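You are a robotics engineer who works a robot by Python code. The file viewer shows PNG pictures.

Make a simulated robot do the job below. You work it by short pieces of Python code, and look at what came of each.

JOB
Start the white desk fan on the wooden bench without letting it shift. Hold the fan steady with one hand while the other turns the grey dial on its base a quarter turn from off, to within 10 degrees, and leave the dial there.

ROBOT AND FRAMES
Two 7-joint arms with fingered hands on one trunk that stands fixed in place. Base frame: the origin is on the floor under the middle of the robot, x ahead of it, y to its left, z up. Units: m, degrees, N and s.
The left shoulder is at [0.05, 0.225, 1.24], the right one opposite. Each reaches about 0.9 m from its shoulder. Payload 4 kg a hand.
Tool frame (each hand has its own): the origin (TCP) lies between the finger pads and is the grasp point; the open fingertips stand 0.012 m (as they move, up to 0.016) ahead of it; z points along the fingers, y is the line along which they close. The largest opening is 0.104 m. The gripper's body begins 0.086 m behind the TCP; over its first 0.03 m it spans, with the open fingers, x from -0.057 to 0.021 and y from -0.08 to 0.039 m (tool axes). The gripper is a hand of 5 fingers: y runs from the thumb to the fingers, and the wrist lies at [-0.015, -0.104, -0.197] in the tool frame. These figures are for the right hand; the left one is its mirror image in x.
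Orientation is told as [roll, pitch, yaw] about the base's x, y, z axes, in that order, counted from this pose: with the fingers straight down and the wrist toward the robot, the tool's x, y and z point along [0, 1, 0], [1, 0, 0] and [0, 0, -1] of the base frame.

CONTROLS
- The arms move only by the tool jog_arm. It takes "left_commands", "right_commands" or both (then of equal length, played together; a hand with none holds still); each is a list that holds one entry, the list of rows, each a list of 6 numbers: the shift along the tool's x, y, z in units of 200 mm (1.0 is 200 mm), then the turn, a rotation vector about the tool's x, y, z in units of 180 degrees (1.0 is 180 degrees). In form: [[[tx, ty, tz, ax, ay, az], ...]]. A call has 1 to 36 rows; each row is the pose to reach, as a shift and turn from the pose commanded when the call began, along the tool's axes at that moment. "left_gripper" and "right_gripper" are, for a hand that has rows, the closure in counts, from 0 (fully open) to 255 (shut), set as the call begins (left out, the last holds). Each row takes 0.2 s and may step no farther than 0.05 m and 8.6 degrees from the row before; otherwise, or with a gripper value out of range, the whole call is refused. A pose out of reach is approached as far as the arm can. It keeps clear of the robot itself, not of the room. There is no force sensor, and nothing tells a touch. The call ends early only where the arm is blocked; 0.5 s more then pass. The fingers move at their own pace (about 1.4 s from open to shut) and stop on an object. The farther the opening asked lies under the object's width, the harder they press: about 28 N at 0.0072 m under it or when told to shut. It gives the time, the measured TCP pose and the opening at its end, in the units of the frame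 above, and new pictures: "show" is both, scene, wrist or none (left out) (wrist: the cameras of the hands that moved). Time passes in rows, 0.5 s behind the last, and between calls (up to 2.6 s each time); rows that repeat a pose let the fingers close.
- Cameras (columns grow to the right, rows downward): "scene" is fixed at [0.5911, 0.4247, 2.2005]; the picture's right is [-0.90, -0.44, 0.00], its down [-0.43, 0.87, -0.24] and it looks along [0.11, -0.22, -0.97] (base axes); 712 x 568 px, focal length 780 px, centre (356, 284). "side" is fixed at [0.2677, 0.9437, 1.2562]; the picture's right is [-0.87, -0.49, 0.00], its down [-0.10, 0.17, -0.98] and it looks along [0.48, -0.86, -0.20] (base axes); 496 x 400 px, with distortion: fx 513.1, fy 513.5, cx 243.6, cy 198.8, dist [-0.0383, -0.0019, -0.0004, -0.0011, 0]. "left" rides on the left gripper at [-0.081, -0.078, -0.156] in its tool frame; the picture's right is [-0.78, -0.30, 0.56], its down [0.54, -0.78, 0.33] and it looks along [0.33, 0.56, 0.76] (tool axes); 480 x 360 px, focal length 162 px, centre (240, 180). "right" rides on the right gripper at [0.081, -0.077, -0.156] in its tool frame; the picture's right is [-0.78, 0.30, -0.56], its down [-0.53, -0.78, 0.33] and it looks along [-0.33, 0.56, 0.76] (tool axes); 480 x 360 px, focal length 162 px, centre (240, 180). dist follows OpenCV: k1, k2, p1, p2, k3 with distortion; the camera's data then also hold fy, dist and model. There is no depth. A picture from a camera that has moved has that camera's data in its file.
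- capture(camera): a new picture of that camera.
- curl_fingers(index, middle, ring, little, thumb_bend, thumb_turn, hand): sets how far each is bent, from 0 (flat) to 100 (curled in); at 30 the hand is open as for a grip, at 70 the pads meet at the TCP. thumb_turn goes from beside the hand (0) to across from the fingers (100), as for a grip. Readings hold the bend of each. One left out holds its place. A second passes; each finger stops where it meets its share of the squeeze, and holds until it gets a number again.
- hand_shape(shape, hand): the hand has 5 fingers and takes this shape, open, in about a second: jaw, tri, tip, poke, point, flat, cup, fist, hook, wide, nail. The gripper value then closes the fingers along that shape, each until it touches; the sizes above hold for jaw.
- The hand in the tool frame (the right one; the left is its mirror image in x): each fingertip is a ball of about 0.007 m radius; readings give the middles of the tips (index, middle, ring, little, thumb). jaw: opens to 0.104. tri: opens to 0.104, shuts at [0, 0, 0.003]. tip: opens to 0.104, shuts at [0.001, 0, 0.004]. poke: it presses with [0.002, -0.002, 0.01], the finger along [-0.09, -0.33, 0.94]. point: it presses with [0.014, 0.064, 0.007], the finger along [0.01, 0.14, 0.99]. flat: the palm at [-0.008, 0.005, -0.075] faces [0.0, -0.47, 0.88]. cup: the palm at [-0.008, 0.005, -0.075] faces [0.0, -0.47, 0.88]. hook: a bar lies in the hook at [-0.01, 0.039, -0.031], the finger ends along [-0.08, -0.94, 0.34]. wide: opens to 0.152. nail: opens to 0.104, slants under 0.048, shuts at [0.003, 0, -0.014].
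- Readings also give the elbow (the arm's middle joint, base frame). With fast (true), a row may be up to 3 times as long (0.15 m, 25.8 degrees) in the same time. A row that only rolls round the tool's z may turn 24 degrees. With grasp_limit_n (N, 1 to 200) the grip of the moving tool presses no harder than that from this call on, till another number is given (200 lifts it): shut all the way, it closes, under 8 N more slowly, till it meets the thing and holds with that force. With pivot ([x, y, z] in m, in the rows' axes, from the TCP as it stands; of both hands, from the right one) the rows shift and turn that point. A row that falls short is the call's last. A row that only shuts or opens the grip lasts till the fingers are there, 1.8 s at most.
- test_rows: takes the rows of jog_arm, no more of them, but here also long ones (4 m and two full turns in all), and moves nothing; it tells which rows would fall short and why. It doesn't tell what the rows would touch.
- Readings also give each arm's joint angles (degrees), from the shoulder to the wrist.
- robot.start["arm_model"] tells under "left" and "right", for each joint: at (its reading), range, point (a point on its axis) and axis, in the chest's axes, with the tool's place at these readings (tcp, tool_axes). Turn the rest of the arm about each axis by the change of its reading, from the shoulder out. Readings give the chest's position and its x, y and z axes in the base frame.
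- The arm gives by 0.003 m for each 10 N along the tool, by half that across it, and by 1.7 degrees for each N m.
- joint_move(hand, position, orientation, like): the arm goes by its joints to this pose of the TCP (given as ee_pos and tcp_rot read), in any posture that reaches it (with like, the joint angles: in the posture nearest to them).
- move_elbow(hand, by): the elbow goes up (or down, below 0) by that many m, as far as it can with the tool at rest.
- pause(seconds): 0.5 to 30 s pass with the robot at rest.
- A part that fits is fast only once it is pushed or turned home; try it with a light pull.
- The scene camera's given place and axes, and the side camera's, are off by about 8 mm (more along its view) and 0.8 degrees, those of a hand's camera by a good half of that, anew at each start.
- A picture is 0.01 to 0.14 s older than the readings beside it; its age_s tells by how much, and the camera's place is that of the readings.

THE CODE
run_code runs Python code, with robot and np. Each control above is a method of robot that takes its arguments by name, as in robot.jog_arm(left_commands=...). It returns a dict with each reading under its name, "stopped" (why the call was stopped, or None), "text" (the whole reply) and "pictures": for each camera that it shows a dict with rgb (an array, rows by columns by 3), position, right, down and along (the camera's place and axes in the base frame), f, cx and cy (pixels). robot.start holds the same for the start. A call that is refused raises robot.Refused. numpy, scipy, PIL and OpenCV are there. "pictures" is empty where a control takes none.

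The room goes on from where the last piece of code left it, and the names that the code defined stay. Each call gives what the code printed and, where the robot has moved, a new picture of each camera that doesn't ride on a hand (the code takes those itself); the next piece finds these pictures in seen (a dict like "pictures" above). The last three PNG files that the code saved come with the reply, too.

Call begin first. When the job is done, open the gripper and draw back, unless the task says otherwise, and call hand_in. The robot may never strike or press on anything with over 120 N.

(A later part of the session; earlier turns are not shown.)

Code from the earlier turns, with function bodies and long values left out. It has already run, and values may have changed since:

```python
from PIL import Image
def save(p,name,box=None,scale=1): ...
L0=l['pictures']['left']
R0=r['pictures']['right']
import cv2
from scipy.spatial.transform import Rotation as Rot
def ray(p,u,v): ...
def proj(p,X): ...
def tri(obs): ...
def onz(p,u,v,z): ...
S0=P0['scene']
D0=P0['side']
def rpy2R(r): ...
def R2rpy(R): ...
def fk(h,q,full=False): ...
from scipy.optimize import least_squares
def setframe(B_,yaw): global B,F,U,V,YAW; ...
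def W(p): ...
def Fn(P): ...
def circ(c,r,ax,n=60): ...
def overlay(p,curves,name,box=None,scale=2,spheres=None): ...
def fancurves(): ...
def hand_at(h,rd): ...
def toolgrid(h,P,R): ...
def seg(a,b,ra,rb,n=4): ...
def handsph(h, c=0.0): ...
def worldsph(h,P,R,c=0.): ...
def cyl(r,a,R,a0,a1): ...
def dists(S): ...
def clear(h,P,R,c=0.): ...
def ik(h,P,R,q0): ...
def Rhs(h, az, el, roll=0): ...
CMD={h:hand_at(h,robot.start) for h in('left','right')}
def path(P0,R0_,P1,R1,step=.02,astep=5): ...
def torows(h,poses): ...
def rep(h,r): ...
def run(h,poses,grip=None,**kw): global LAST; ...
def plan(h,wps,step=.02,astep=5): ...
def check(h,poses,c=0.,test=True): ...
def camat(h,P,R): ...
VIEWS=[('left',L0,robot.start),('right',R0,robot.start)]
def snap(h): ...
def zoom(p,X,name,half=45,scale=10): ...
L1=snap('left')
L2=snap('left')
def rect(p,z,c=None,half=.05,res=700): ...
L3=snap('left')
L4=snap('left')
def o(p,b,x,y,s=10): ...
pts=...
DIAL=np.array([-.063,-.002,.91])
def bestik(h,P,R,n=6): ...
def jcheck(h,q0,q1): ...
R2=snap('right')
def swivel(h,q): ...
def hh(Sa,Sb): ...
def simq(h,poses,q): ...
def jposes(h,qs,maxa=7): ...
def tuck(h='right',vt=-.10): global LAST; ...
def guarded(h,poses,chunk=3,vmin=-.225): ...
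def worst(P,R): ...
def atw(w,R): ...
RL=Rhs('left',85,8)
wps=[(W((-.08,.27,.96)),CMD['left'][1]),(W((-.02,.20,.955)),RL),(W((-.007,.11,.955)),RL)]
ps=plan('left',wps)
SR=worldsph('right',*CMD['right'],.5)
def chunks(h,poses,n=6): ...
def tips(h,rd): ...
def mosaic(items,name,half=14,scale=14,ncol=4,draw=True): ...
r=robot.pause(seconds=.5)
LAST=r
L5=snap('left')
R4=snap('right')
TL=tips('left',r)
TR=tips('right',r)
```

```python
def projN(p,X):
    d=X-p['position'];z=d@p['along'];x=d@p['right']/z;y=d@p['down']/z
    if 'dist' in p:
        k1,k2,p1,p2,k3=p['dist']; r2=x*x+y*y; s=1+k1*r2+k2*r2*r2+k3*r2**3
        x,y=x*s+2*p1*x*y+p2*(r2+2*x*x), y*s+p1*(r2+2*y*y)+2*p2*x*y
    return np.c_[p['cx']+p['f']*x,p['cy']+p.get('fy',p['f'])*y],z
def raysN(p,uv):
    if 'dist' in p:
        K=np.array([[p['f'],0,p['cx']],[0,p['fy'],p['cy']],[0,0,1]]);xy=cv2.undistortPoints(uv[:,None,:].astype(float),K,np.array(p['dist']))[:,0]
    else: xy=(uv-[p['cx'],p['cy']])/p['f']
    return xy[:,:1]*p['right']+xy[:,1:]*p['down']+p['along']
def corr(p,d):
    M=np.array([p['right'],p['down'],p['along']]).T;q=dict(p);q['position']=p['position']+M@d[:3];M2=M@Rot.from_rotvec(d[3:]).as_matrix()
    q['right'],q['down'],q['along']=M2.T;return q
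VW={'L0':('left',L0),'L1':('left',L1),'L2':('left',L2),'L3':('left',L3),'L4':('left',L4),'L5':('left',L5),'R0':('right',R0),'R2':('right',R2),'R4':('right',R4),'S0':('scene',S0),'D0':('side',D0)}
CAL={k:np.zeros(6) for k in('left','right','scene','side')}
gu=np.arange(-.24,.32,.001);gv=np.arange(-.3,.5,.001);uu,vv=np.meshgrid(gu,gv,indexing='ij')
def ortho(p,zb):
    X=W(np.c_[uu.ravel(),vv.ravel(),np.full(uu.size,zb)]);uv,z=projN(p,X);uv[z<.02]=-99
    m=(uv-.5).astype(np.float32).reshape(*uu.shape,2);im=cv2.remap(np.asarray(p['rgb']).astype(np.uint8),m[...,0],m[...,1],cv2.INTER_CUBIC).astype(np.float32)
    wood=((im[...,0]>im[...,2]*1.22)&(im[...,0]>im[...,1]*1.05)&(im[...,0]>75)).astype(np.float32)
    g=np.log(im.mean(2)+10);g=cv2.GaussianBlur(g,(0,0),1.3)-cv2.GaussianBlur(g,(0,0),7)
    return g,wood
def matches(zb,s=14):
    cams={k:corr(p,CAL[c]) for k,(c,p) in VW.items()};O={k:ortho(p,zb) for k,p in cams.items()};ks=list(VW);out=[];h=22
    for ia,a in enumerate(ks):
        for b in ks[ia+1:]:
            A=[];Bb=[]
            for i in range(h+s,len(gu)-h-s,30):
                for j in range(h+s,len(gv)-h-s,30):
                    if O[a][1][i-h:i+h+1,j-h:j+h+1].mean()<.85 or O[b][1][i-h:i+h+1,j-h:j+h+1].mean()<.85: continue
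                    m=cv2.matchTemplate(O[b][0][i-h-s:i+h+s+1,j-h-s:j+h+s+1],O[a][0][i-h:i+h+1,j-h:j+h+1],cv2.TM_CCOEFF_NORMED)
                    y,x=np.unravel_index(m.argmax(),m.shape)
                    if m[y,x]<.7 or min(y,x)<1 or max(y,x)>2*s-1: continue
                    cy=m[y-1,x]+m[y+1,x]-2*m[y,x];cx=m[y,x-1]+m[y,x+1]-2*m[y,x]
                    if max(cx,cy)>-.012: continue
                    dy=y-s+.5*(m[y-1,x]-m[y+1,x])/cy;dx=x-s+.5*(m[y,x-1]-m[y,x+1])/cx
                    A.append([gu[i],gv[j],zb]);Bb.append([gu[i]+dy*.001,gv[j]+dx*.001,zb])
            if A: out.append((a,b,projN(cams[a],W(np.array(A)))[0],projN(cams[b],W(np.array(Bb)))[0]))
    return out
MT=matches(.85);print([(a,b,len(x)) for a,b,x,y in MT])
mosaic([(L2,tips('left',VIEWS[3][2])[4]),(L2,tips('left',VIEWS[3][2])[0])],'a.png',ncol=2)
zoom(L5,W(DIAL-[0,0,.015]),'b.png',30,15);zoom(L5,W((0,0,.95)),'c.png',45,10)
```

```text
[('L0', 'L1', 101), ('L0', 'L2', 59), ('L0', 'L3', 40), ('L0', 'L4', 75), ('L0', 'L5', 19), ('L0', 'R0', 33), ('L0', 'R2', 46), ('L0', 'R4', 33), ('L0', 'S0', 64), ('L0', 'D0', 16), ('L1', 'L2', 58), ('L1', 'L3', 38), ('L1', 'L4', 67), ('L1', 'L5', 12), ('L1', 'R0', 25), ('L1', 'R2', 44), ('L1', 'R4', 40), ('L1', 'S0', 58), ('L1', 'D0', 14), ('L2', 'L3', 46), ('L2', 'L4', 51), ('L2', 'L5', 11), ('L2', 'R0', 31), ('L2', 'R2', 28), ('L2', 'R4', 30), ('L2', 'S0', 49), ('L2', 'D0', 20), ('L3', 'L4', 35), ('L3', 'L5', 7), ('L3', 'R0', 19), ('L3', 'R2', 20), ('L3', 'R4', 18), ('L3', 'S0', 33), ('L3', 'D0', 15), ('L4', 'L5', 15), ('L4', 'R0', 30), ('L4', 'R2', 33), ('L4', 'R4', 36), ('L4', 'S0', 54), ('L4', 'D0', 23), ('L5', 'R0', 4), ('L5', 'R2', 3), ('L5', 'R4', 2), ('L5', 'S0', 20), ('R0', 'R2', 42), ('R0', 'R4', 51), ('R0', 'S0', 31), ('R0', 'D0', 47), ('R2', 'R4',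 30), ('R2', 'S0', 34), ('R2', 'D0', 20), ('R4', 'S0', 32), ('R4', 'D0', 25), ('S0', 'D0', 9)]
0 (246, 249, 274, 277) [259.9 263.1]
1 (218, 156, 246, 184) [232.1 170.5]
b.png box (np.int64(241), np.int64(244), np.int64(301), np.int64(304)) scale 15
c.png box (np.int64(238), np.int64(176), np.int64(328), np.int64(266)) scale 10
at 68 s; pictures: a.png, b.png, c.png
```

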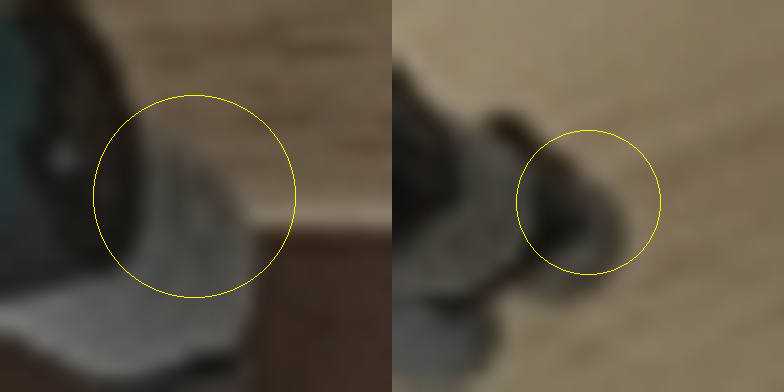

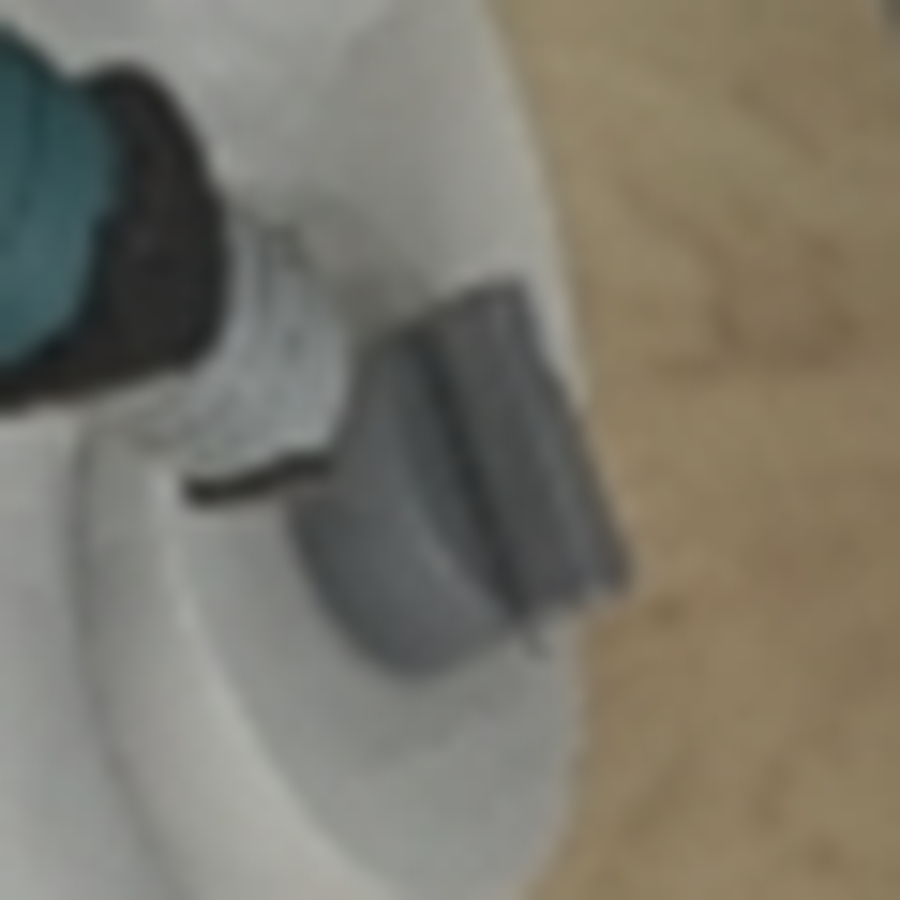

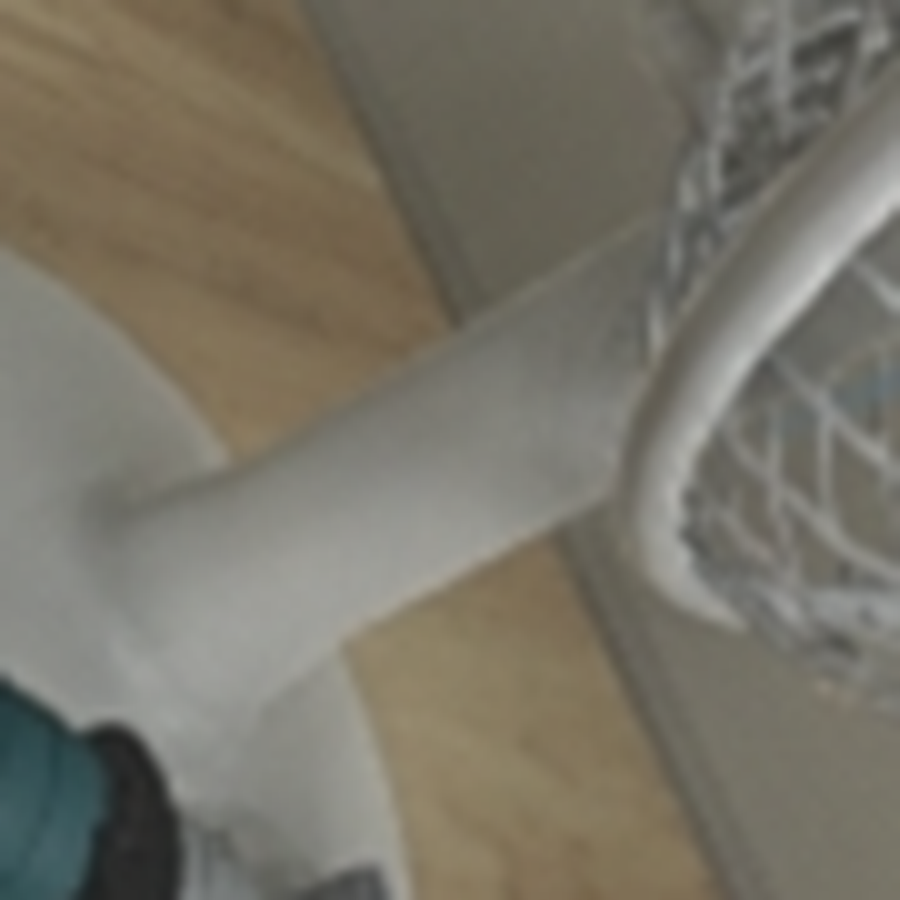

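```python
FT=[('L5',TL[0,:3],(229.8,172.7)),('L5',TL[4,:3],(257.1,268.0)),('L5',TR[0,:3],(358.3,345.6)),('R4',TR[0,:3],(245.7,185.9)),('R4',TR[4,:3],(227.7,236.5)),('R4',TL[0,:3],(146.4,157.6)),('R4',TL[4,:3],(158.7,194.6))]
names=list(CAL);vk=list(VW)
def unpack(x):
    cal={n:x[6*i:6*i+6] for i,n in enumerate(names)};zb=x[24]
    cams={k:corr(VW[k][1],cal[VW[k][0]]+x[25+6*i:31+6*i]) for i,k in enumerate(vk)};return cal,zb,cams
def resid(x,parts=False):
    cal,zb,cams=unpack(x);A=[]
    for a,b,ua,ub in MT:
        Xs=[]
        for k,uv in((a,ua),(b,ub)):
            d=raysN(cams[k],uv);o_=cams[k]['position'];Xs.append(o_+d*((zb-o_[2])/d[:,2:]))
        A.append(((Xs[0]-Xs[1])[:,:2]/.0012).ravel())
    A=np.concatenate(A);A2=np.sign(A)*np.sqrt(2*np.log1p(A*A/2))*.5
    Fq=np.concatenate([(proj(cams[k],X)-uv)/1.0 for k,X,uv in FT])
    pr=np.r_[x[:24]/np.r_[[.004]*3,[.008]*3,[.004]*3,[.008]*3,[.01]*3,[.014]*3,[.01]*3,[.014]*3],x[25:]/np.tile([.0004]*3+[.001]*3,len(vk))]
    return (A,Fq) if parts else np.r_[A2,Fq,pr]
x=np.zeros(25+6*len(vk));x[24]=.85
for it in range(2):
    s=least_squares(resid,x,x_scale=.003,max_nfev=15);x=s.x;cal,zb,cams=unpack(x);CAL.update(cal)
    A,Fq=resid(x,True);print('zb',zb,'med mm',np.median(abs(A))*1.2,Fq.round(1))
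    for n in names: print(n,(cal[n][:3]*1000).round(1),np.degrees(cal[n][3:]).round(2))
    if it==0: MT=matches(zb,6)
def C(h,p): return corr(p,CAL[h])
idm={id(L2):'L2',id(L3):'L3',id(L4):'L4'}
for k,ob in pts.items():
    X,res=tri([(cams[idm[id(p)]],u,v) for p,u,v in ob]);print(k,Fn(X).round(4),res)
```

```text
zb 0.8507011868633017 med mm 0.3662967927049454 [-1.   0.2 -2.2 -2.2  1.2  2.6 -0.6  0.5  0.5  0.8  0.2  0.6 -0.6 -0.4]
left [ 1.4 -2.7 -0.7] [ 0.13  0.44 -0.35]
right [ 1.7  3.4 -6.6] [ 0.23 -0.34  0.36]
scene [-4.4 -2.4  0.2] [ 0.24  0.24 -0.17]
side [ 0.2 -1.5 -2.7] [-0.18  0.2  -0.06]
zb 0.8505088434103627 med mm 0.33282328290112906 [-1.1  0.2 -2.3 -2.1  1.3  2.8 -0.8  0.5  0.3  0.7  0.2  0.7 -0.6 -0.4]
left [ 1.7 -2.6 -0.6] [ 0.16  0.42 -0.35]
right [ 1.9  3.3 -6.8] [ 0.22 -0.35  0.37]
scene [-2.7 -3.  -0.7] [ 0.23  0.17 -0.15]
side [-0.5 -0.8 -3.4] [-0.14  0.25 -0.09]
mark2 [-0.0768 -0.0284  0.8877] [[0.4, -0.3], [-0.5, 0.1], [0.1, 0.1]]
ptr_in [-0.0586 -0.0054  0.9147] [[0.3, -0.1], [-0.1, 0.5], [-0.3, -0.1]]
ptr_out [-0.0485 -0.0058  0.9144] [[0.2, -0.3], [-0.3, 0.1], [0.1, 0.1]]
ribFL [-0.0778 -0.0014  0.9131] [[0.3, -0.5], [-0.6, -0.1], [0.5, 0.3]]
ribFR [-0.0774 -0.01    0.9123] [[0.3, -0.3], [-0.4, 0.0], [0.2, 0.1]]
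ribFLb [-0.078  -0.0013  0.9041] [[0.4, -0.2], [-0.2, 0.4], [-0.2, -0.0]]
mark1 [-0.0499 -0.0287  0.887 ] [[0.2, 0.1], [-0.2, -0.1]]
at 68 s; pictures: none, as the robot has not moved
```

```python
DIAL=np.array([-.0635,-.0055,.913]);ZP=.887;ZK=.904;RK=.0155
STEM=np.array([.002,-.0055])
def dialcurves(th=0,c=None):
    c=DIAL[:2] if c is None else c
    cs=[circ((*c,ZP),RK,'z'),circ((*c,ZK),RK,'z'),circ((*c,ZP),.035,'z')]
    t=np.radians(-th);M=np.array([[np.cos(t),-np.sin(t)],[np.sin(t),np.cos(t)]])
    rb=np.array([[.015,.0045],[.015,-.0045],[-.015,-.0045],[-.015,.0045],[.015,.0045]])@M.T+c
    cs.append(np.c_[rb,np.full(5,DIAL[2])]);return [W(x) for x in cs]
def stemcurves(): return [W(circ((*STEM,z),.0165,'z')) for z in(.92,.94,.96,.98)]+[W(circ((*STEM,.8505),.106,'z')),W(circ((*STEM,.862),.106,'z'))]
def sheet(items,name,ncol=3,size=520):
    ims=[]
    for p,X,half_m,cv in items:
        c=proj(p,X);half=max(8,int(half_m*p['f']/((X-p['position'])@p['along'])));c=c.round().astype(int)
        ims.append(overlay(p,cv,None,(int(c[0]-half),int(c[1]-half),int(c[0]+half),int(c[1]+half)),size/(2*half)))
    im=Image.new('RGB',(size*ncol,size*((len(ims)+ncol-1)//ncol)))
    for i,x_ in enumerate(ims): im.paste(x_,((i%ncol)*size,(i//ncol)*size))
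    im.save(name)
sheet([(cams[k],W((*DIAL[:2],.897)),.042,dialcurves()) for k in('L2','L3','L4','L5','R4','D0')],'a.png')
sheet([(cams[k],W((*STEM,.93)),.08,stemcurves()) for k in('L2','L3','L4','L5','R4','D0')],'b.png')
```

```text
at 68 s; pictures: a.png, b.png
```

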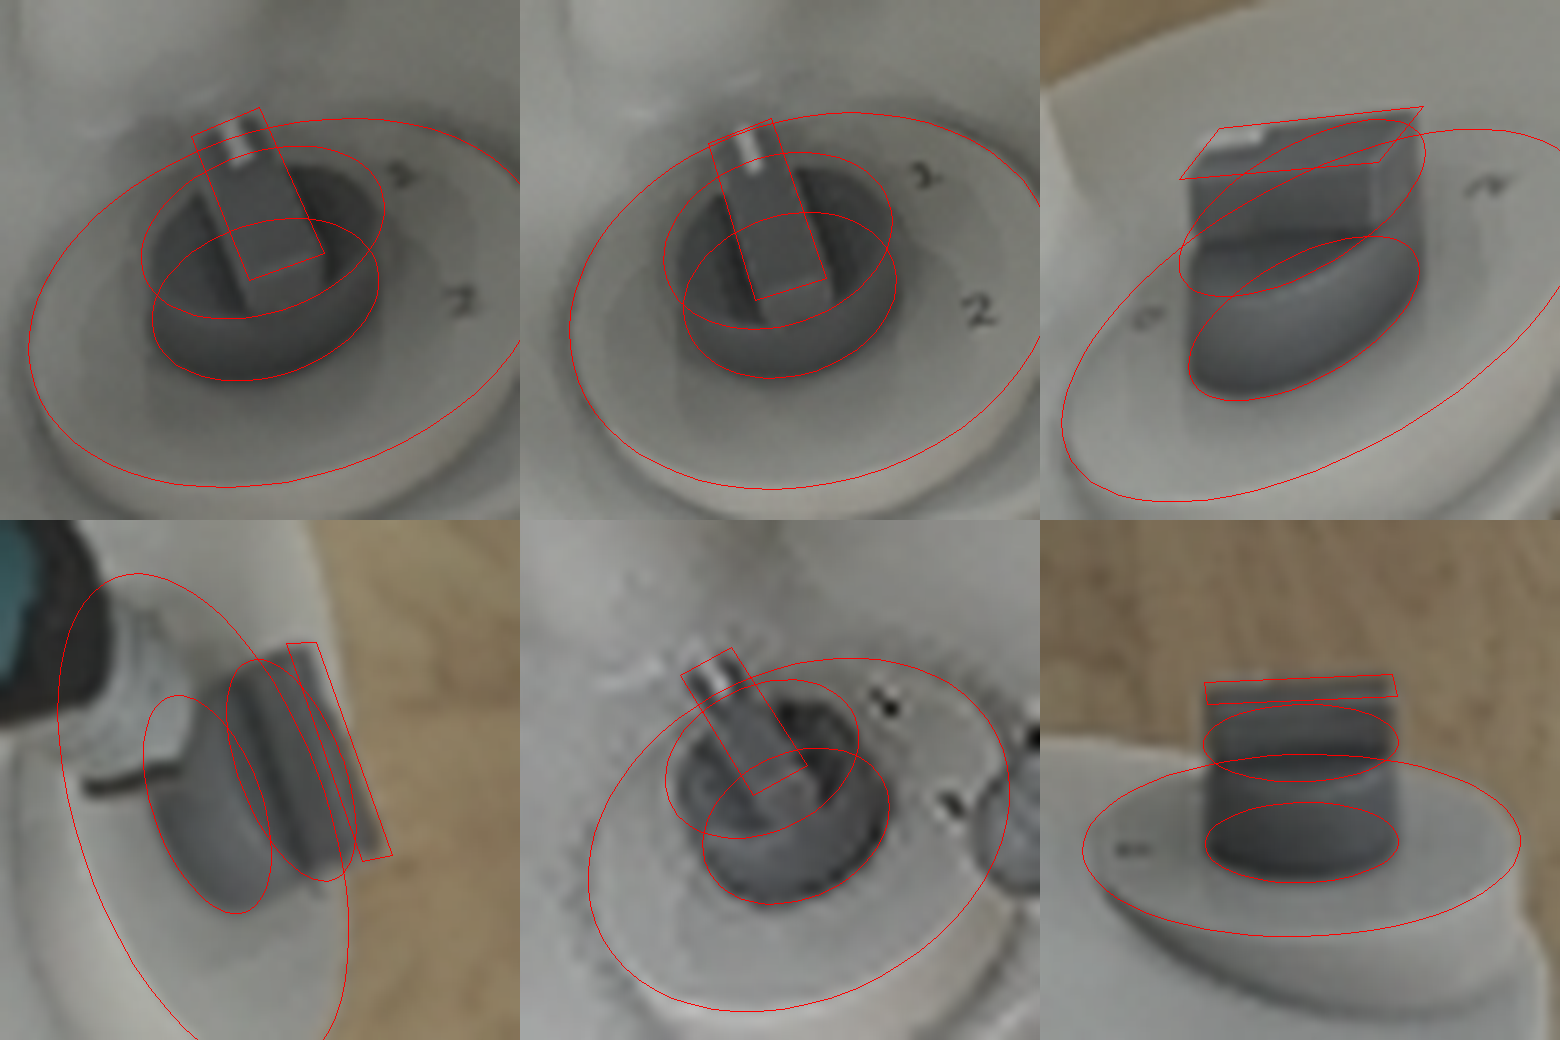

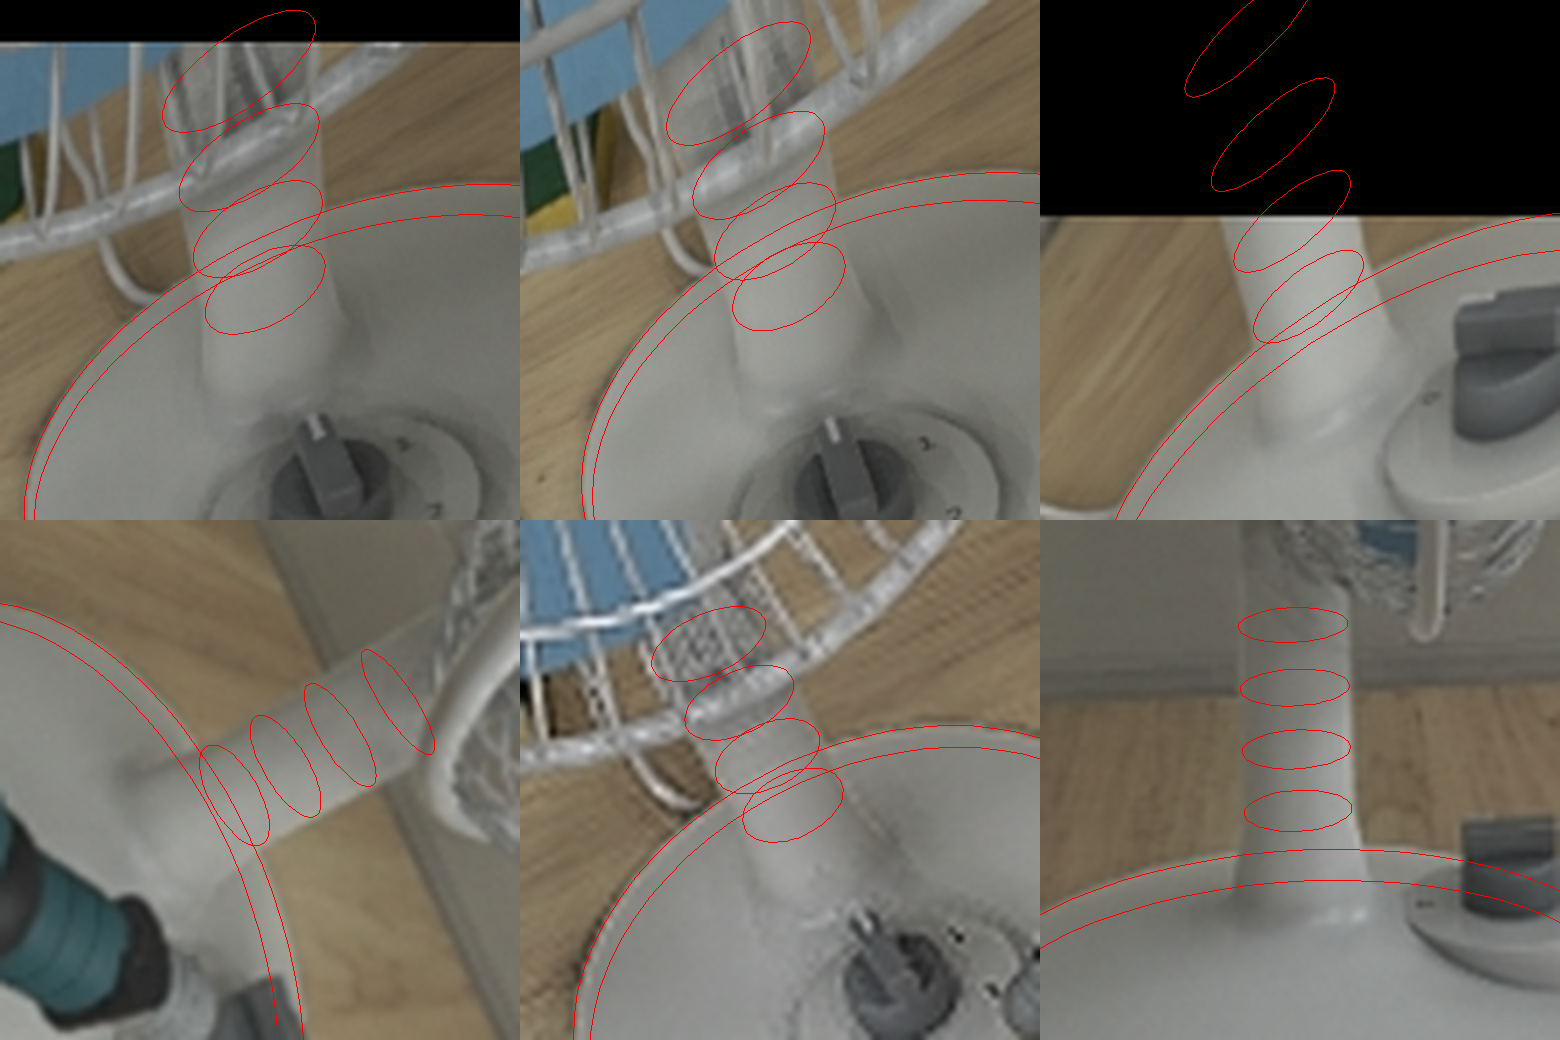

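```python
PG=W((*STEM,.952))+RL[:,2]*.001
ps=plan('left',[(PG-RL[:,2]*.09,RL),(PG,RL)],step=.01);check('left',ps,.3,test=False)
run('left',[CMD['left']],grip=70)
chunks('left',ps,6)
r=robot.pause(seconds=.5);LAST=r;rep('left',r);print(r['left_bend'],r['left_fingertips'])
L6=C('left',snap('left'));R5=C('right',snap('right'))
overlay(L6,stemcurves()[:4]+dialcurves(),'a.png',(170,130,350,330),5,tips('left',r))
overlay(R5,stemcurves()[:4]+dialcurves(),'b.png',(130,110,270,220),7,tips('left',r))
```

```text
12 rows; min clear {'cage': 0.011, 'motor': 0.026, 'stem': 0.014, 'base': 0.023, 'pod': 0.06, 'dial': 0.031, 'bench': 0.052, 'wall': 0.299}
ik err 0.0 q [ 37.  37. -42.  67. 115.   3.  21.] elbow [-0.338  0.422  1.021] min elbow v 0.422
left t 69.4 stopped None fan-frame [-0.0058  0.1111  0.9538] err mm [ 1.2  1.1 -1.2] rot err [-0.2 -0.1 -0.2] open 0.0738 q [17.9, 42.6, -17.2, 77.4, 113.8, -8.9, 15.8] elbow [-0.388  0.496  0.998]
left t 71.1 stopped None fan-frame [-0.0036  0.0548  0.9594] err mm [-0.6  2.1 -0.8] rot err [-0.2 -0.1 -0.2] open 0.0737 q [28.6, 43.3, -33.1, 74.5, 111.8, -0.6, 23.7] elbow [-0.358  0.475  1.016]
left t 72.6 stopped None fan-frame [ 0.0018 -0.0049  0.9523] err mm [-0.3  1.6  0.4] rot err [-0.3 -0.1 -0.2] open 0.0737 q [36.1, 36.6, -39.4, 66.7, 110.7, 1.6, 23.5] elbow [-0.342  0.42   1.017]
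left t 73.1 stopped None fan-frame [ 0.0017 -0.0048  0.9521] err mm [-0.4  1.7  0.2] rot err [-0.2 -0.1 -0.2] open 0.0737 q [36.1, 36.7, -39.5, 66.7, 110.7, 1.6, 23.5] elbow [-0.343  0.421  1.017]
[41.0, 41.0, 41.0, 41.0, 42.0, 99.0] [[-0.0061, 0.0447, 0.0038], [0.0113, 0.0452, 0.004], [0.0267, 0.0459, -0.0002], [0.0424, 0.0468, -0.0139], [0.0001, -0.0452, 0.0031]]
at 73 s; pictures: scene, side, a.png, b.png
```

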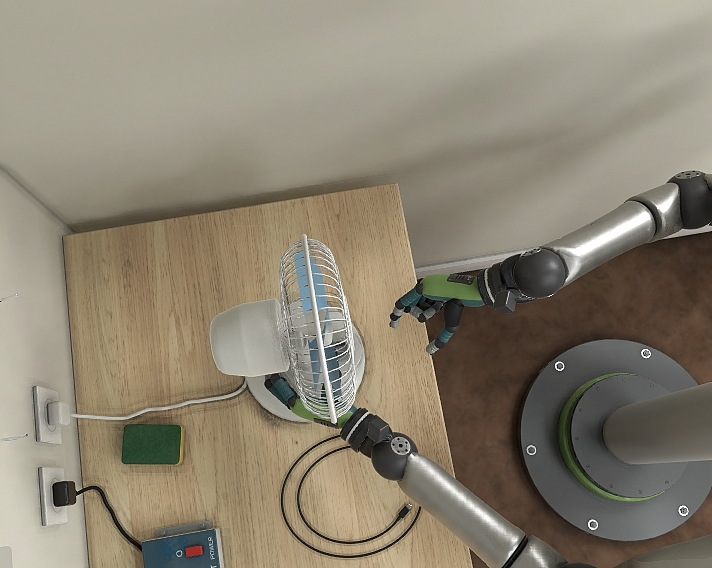

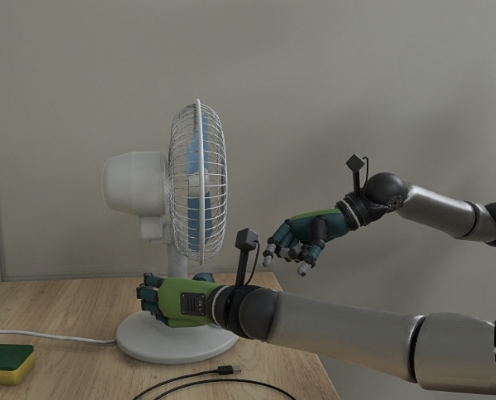

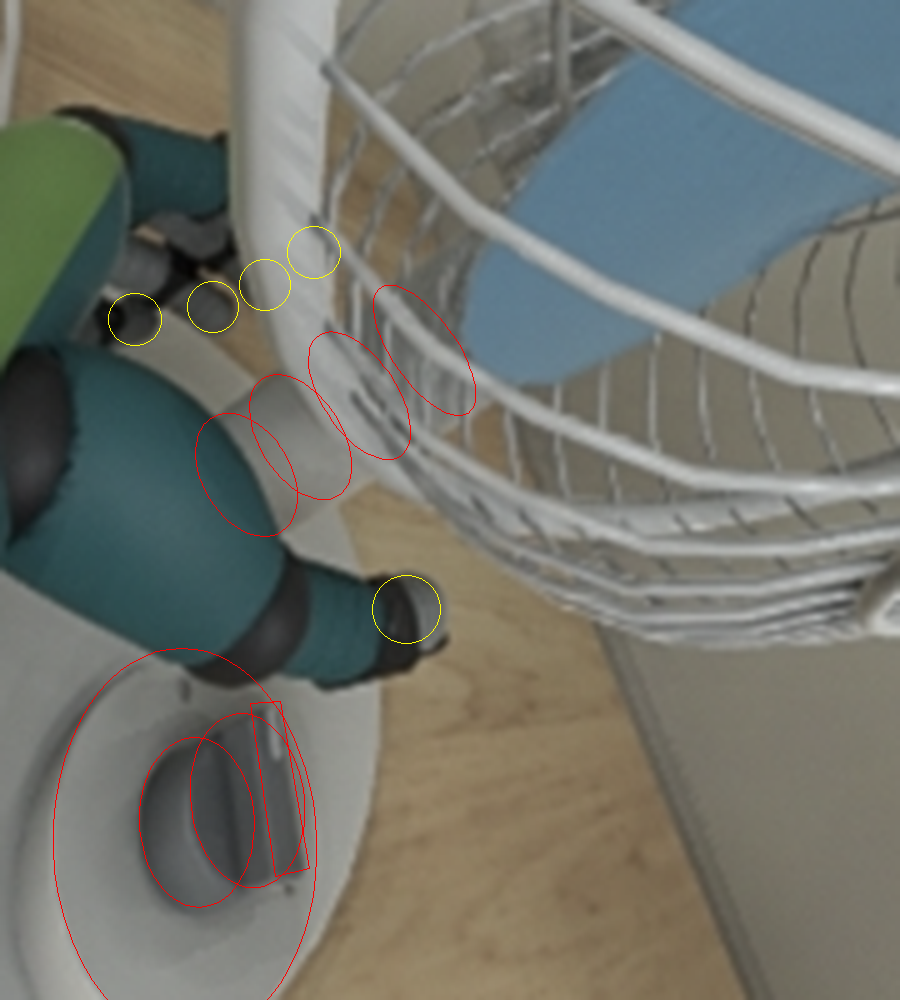

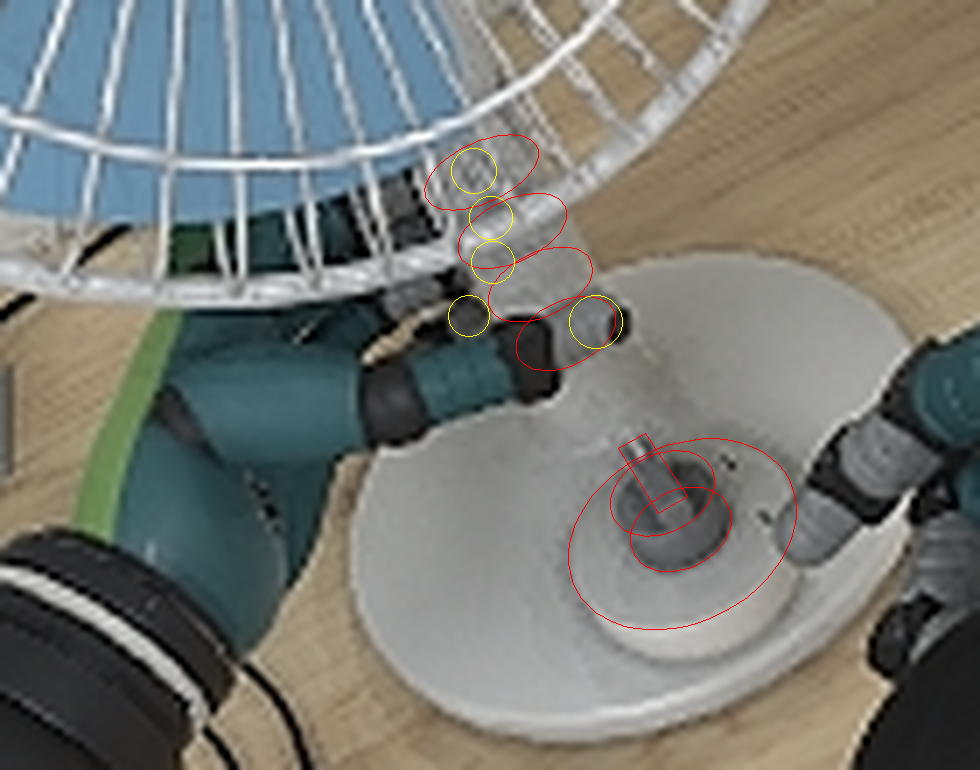

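```python
def gray(p): return cv2.cvtColor(np.asarray(p['rgb']).astype(np.uint8),cv2.COLOR_RGB2GRAY).astype(np.float32)
def shift(p0,p1,box):
    a=cv2.GaussianBlur(gray(p0),(0,0),.8);b=cv2.GaussianBlur(gray(p1),(0,0),.8);x0,y0,x1,y1=box;s=8
    m=cv2.matchTemplate(b[y0-s:y1+s,x0-s:x1+s],a[y0:y1,x0:x1],cv2.TM_CCOEFF_NORMED);y,x_=np.unravel_index(m.argmax(),m.shape)
    if min(y,x_)<1 or max(y,x_)>2*s-1: return (x_-s,y-s,float(m.max()))
    dy=y-s+.5*(m[y-1,x_]-m[y+1,x_])/(m[y-1,x_]+m[y+1,x_]-2*m[y,x_]);dx=x_-s+.5*(m[y,x_-1]-m[y,x_+1])/(m[y,x_-1]+m[y,x_+1]-2*m[y,x_])
    return (round(float(dx)*1,2),round(float(dy),2),round(float(m.max()),2))
def fanshift():
    s=robot.capture(camera='scene')['pictures']['scene'];d=robot.capture(camera='side')['pictures']['side']
    print('fan px: scene motor',shift(S0,s,(205,298,262,360)),'rim',shift(S0,s,(285,228,325,250)),'| side motor',shift(D0,d,(97,146,160,220)),'top',shift(D0,d,(180,93,215,112)),'base',shift(D0,d,(110,335,160,367)))
    return s,d
fanshift()
r=run('left',[CMD['left']]*10,grip=255,grasp_limit_n=4);print(r['left_bend'],r['left_fingertips'])
fanshift();
```

```text
fan px: scene motor (0.14, -0.3, 0.97) rim (-0.01, 0.0, 0.93) | side motor (0.07, -0.01, 0.99) top (0.09, -0.17, 0.97) base (-0.68, -0.01, 0.98)
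left t 77.1 stopped None fan-frame [ 0.0022 -0.0047  0.9522] err mm [0.1 1.8 0.3] rot err [-0.2 -0.2 -0.2] open 0.0292 q [36.1, 36.6, -39.4, 66.7, 110.6, 1.6, 23.4] elbow [-0.34   0.417  1.014]
[60.0, 59.0, 59.0, 64.0, 58.0, 100.0] [[-0.0059, 0.0207, 0.004], [0.0101, 0.021, 0.0044], [0.028, 0.0208, 0.0002], [0.0416, 0.0171, -0.0121], [0.0, -0.0232, 0.0034]]
fan px: scene motor (0.12, -0.3, 0.97) rim (-0.01, -0.01, 0.92) | side motor (0.06, -0.01, 0.99) top (0.09, -0.19, 0.97) base (-0.68, -0.03, 0.98)
at 77 s; pictures: scene, side
```

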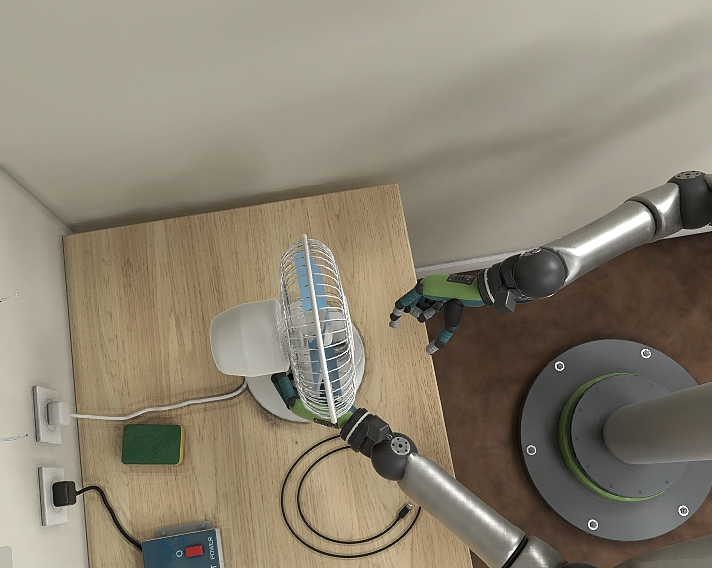

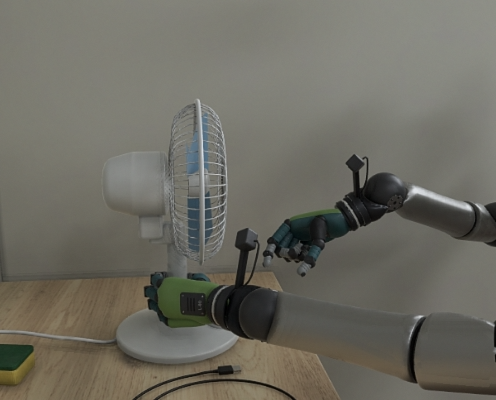

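```python
for f in (12,22):
    r=run('left',[CMD['left']]*5,grip=255,grasp_limit_n=f);print(r['left_bend'],r['left_fingertips']);fanshift()
L7=C('left',snap('left'));R6=C('right',snap('right'))
overlay(L7,dialcurves(),'a.png',(170,170,300,330),6)
overlay(R6,dialcurves(),'b.png',(130,110,270,220),7)
```

```text
left t 78.2 stopped None fan-frame [ 0.0023 -0.0046  0.9524] err mm [0.2 1.8 0.5] rot err [-0.2 -0.2 -0.2] open 0.0251 q [36.1, 36.6, -39.2, 66.7, 110.5, 1.6, 23.4] elbow [-0.344  0.419  1.015]
[60.0, 59.0, 60.0, 65.0, 59.0, 100.0] [[-0.0067, 0.0193, 0.0039], [0.0111, 0.0204, 0.0047], [0.028, 0.0208, 0.0002], [0.0429, 0.016, -0.0124], [0.0, -0.0214, 0.0021]]
fan px: scene motor (0.12, -0.28, 0.97) rim (-0.01, -0.01, 0.92) | side motor (0.06, 0.0, 0.99) top (0.09, -0.19, 0.97) base (-0.67, -0.04, 0.98)
left t 79.3 stopped None fan-frame [ 0.0023 -0.0045  0.9515] err mm [ 0.2  2.  -0.4] rot err [-0.2 -0.4 -0.1] open 0.022 q [36.0, 36.5, -39.1, 66.7, 110.3, 1.5, 23.3] elbow [-0.345  0.419  1.018]
[60.0, 60.0, 60.0, 66.0, 59.0, 100.0] [[-0.0077, 0.0204, 0.0039], [0.0111, 0.0204, 0.0047], [0.0272, 0.0201, 0.0], [0.0428, 0.0141, -0.0118], [0.0, -0.0214, 0.0021]]
fan px: scene motor (0.12, -0.29, 0.97) rim (-0.01, -0.01, 0.92) | side motor (0.07, 0.01, 0.99) top (0.09, -0.18, 0.97) base (-0.67, -0.03, 0.98)
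at 79 s; pictures: scene, side, a.png, b.png
```

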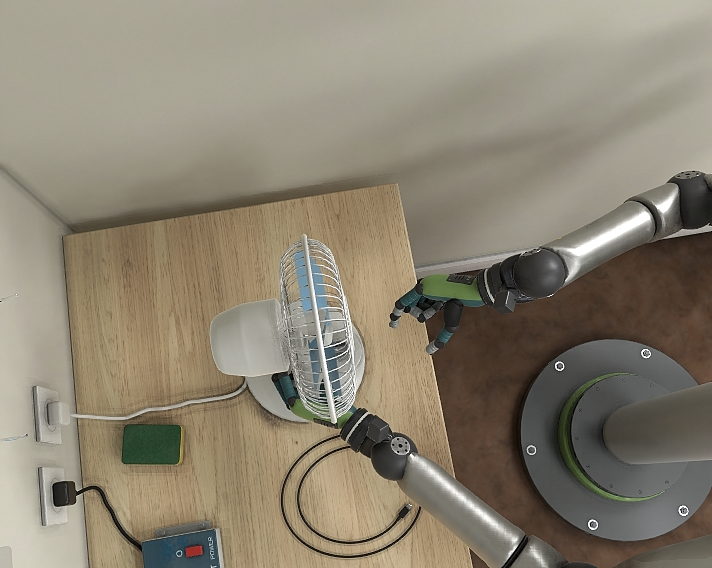

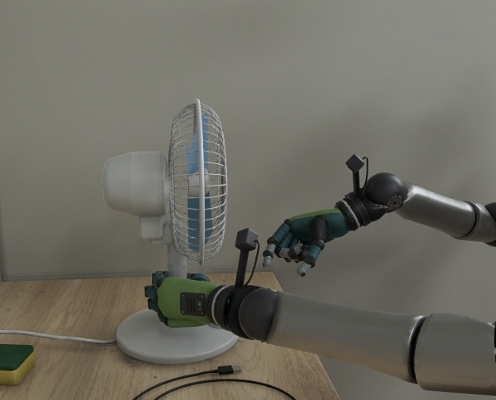

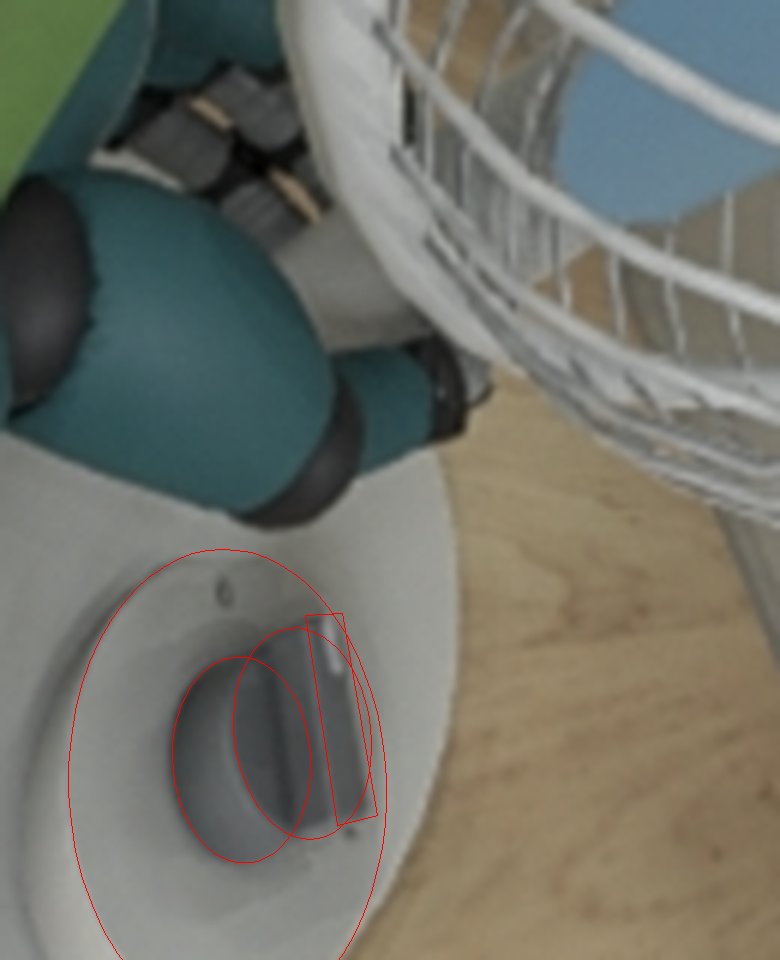

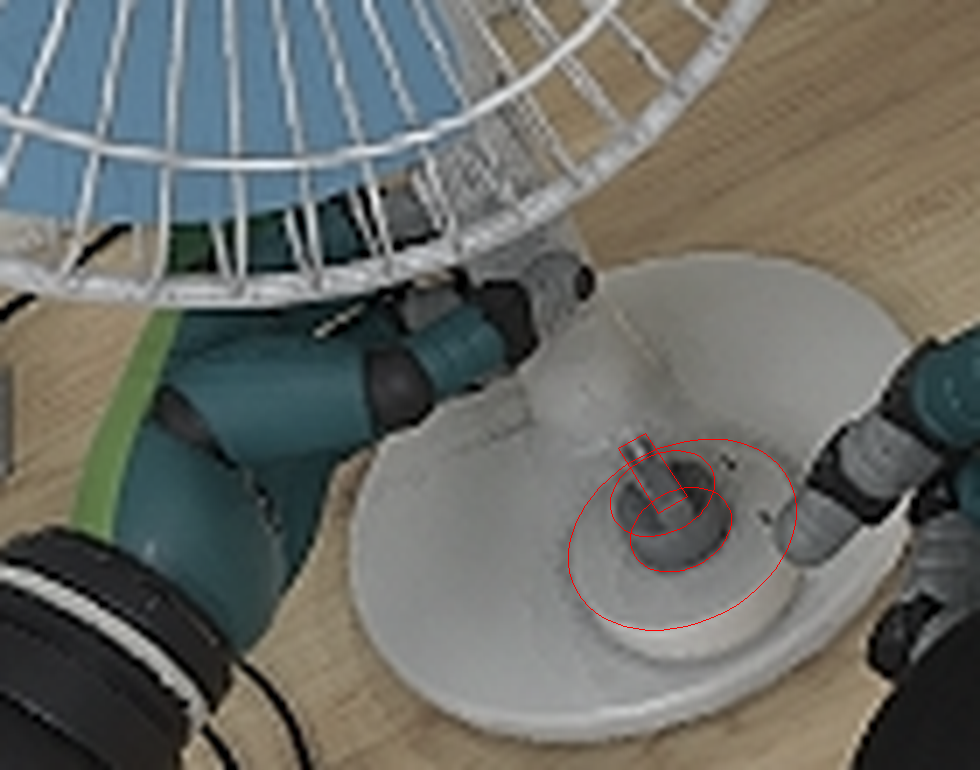

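```python
ZK=.9025;DIAL[2]=.912
KC=W((*DIAL[:2],.8965));EL=41
def gp(az,back=0.,up=0.,el=None):
    R=Rhs('right',az,EL if el is None else el);return (KC-R[:,2]*(.0035+back)+[0,0,up],R)
pre=gp(-52,.035,.005)
ps=plan('right',[pre],step=.015);ps2=path(*pre,*gp(-52),.008)
SL=worldsph('left',*CMD['left'],.72)
check('right',ps,.55,test=False);print(min(hh(worldsph('right',*p,.55),SL) for p in ps+ps2+[gp(a) for a in(-40,-30,-20)]))
print(robot.test_rows(right_commands=[torows('right',ps+ps2+[gp(a) for a in range(-56,-10,4)])])['text'],len(ps+ps2))
```

```text
8 rows; min clear {'cage': 0.034, 'motor': 0.086, 'stem': 0.04, 'base': 0.028, 'pod': 0.02, 'dial': 0.02, 'bench': 0.043, 'wall': 0.181}
ik err 0.0 q [ 57.  -9. -55.  44.  40. -31.  61.] elbow [-0.591 -0.114  1.062] min elbow v -0.141
0.030501794662621838
right hand would fall short: row 25 (row 25: the arm would meet the robot's body; short by 0.0 m and 6.0 degrees; no clear posture reaches the last pose from here)
right fingertips at the last pose, as now bent (base frame): [[0.734, 0.218, 0.896], [0.675, 0.211, 0.923], [0.661, 0.201, 0.917], [0.653, 0.193, 0.912], [0.681, 0.265, 0.897]] 13
at 79 s; pictures: scene, side
```

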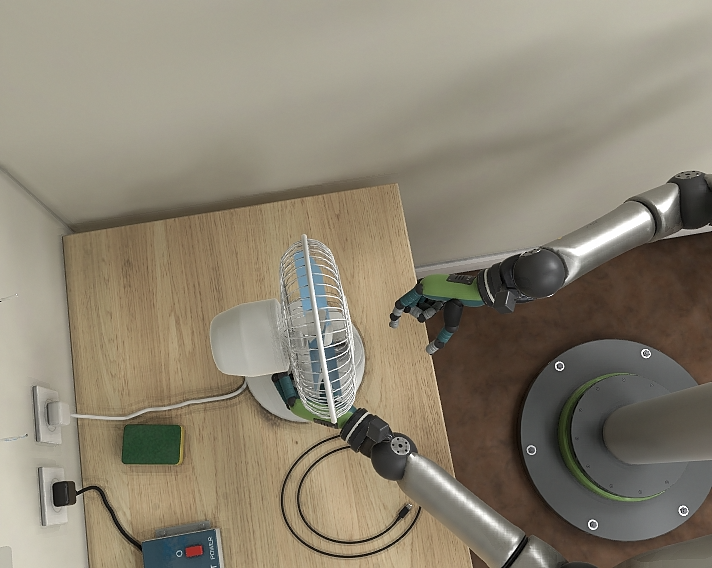

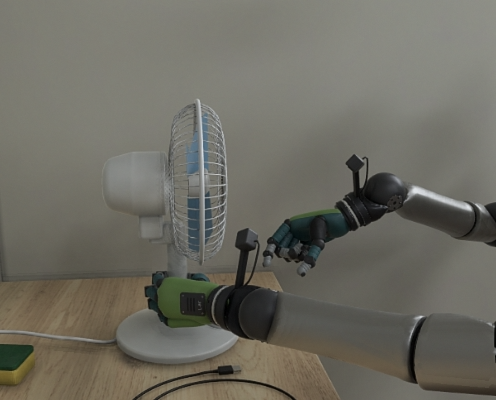

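```python
k=guarded('right',ps,chunk=4,vmin=-.22)
r=robot.pause(seconds=.5);LAST=r;rep('right',r)
def look(th=0,tag=True):
    global Lc,Rc
    Lc=C('left',snap('left'));Rc=C('right',snap('right'));T=tips('right',LAST)[[0,4]]
    ims=[]
    for p in(Lc,Rc):
        X=W((*DIAL[:2],.9));c=proj(p,X).round().astype(int);half=int(.055*p['f']/((X-p['position'])@p['along']))
        box=(int(c[0]-half),int(c[1]-half),int(c[0]+half),int(c[1]+half));ims.append(overlay(p,dialcurves(th)[0::3] if tag else [],None,box,780/(2*half),T if tag else None))
    im=Image.new('RGB',(1560,780));im.paste(ims[0],(0,0));im.paste(ims[1],(780,0));im.save('a.png')
    print('tips',Fn(T[:,:3]).round(4))
look();save(Rc,'b.png',None,2);save(Lc,'c.png',None,2)
```

```text
right t 80.6 stopped None fan-frame [-0.1302 -0.0162  0.9481] err mm [ 0.5 -2.  -0.3] rot err [ 0.2  0.1 -0.4] open 0.0547 q [48.7, -2.0, -53.0, 68.1, 23.3, -43.6, 78.4] elbow [-0.634 -0.135  1.019]
right t 81.8 stopped None fan-frame [-0.0802 -0.0292  0.9275] err mm [ 1.2 -0.8  0.7] rot err [ 0.1 -0.1  0.2] open 0.0547 q [63.5, -5.6, -72.7, 44.1, 49.4, -25.8, 72.1] elbow [-0.586 -0.138  1.092]
right t 82.3 stopped None fan-frame [-0.0802 -0.0287  0.927 ] err mm [ 1.2 -0.3  0.2] rot err [ 0.1 -0.1  0.2] open 0.0547 q [63.4, -5.6, -72.6, 44.1, 49.1, -25.9, 72.3] elbow [-0.586 -0.137  1.09 ]
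tips [[-0.0515 -0.0471  0.9242]
 [-0.1067 -0.0057  0.9251]]
at 82 s; pictures: scene, side, a.png, b.png, c.png
```

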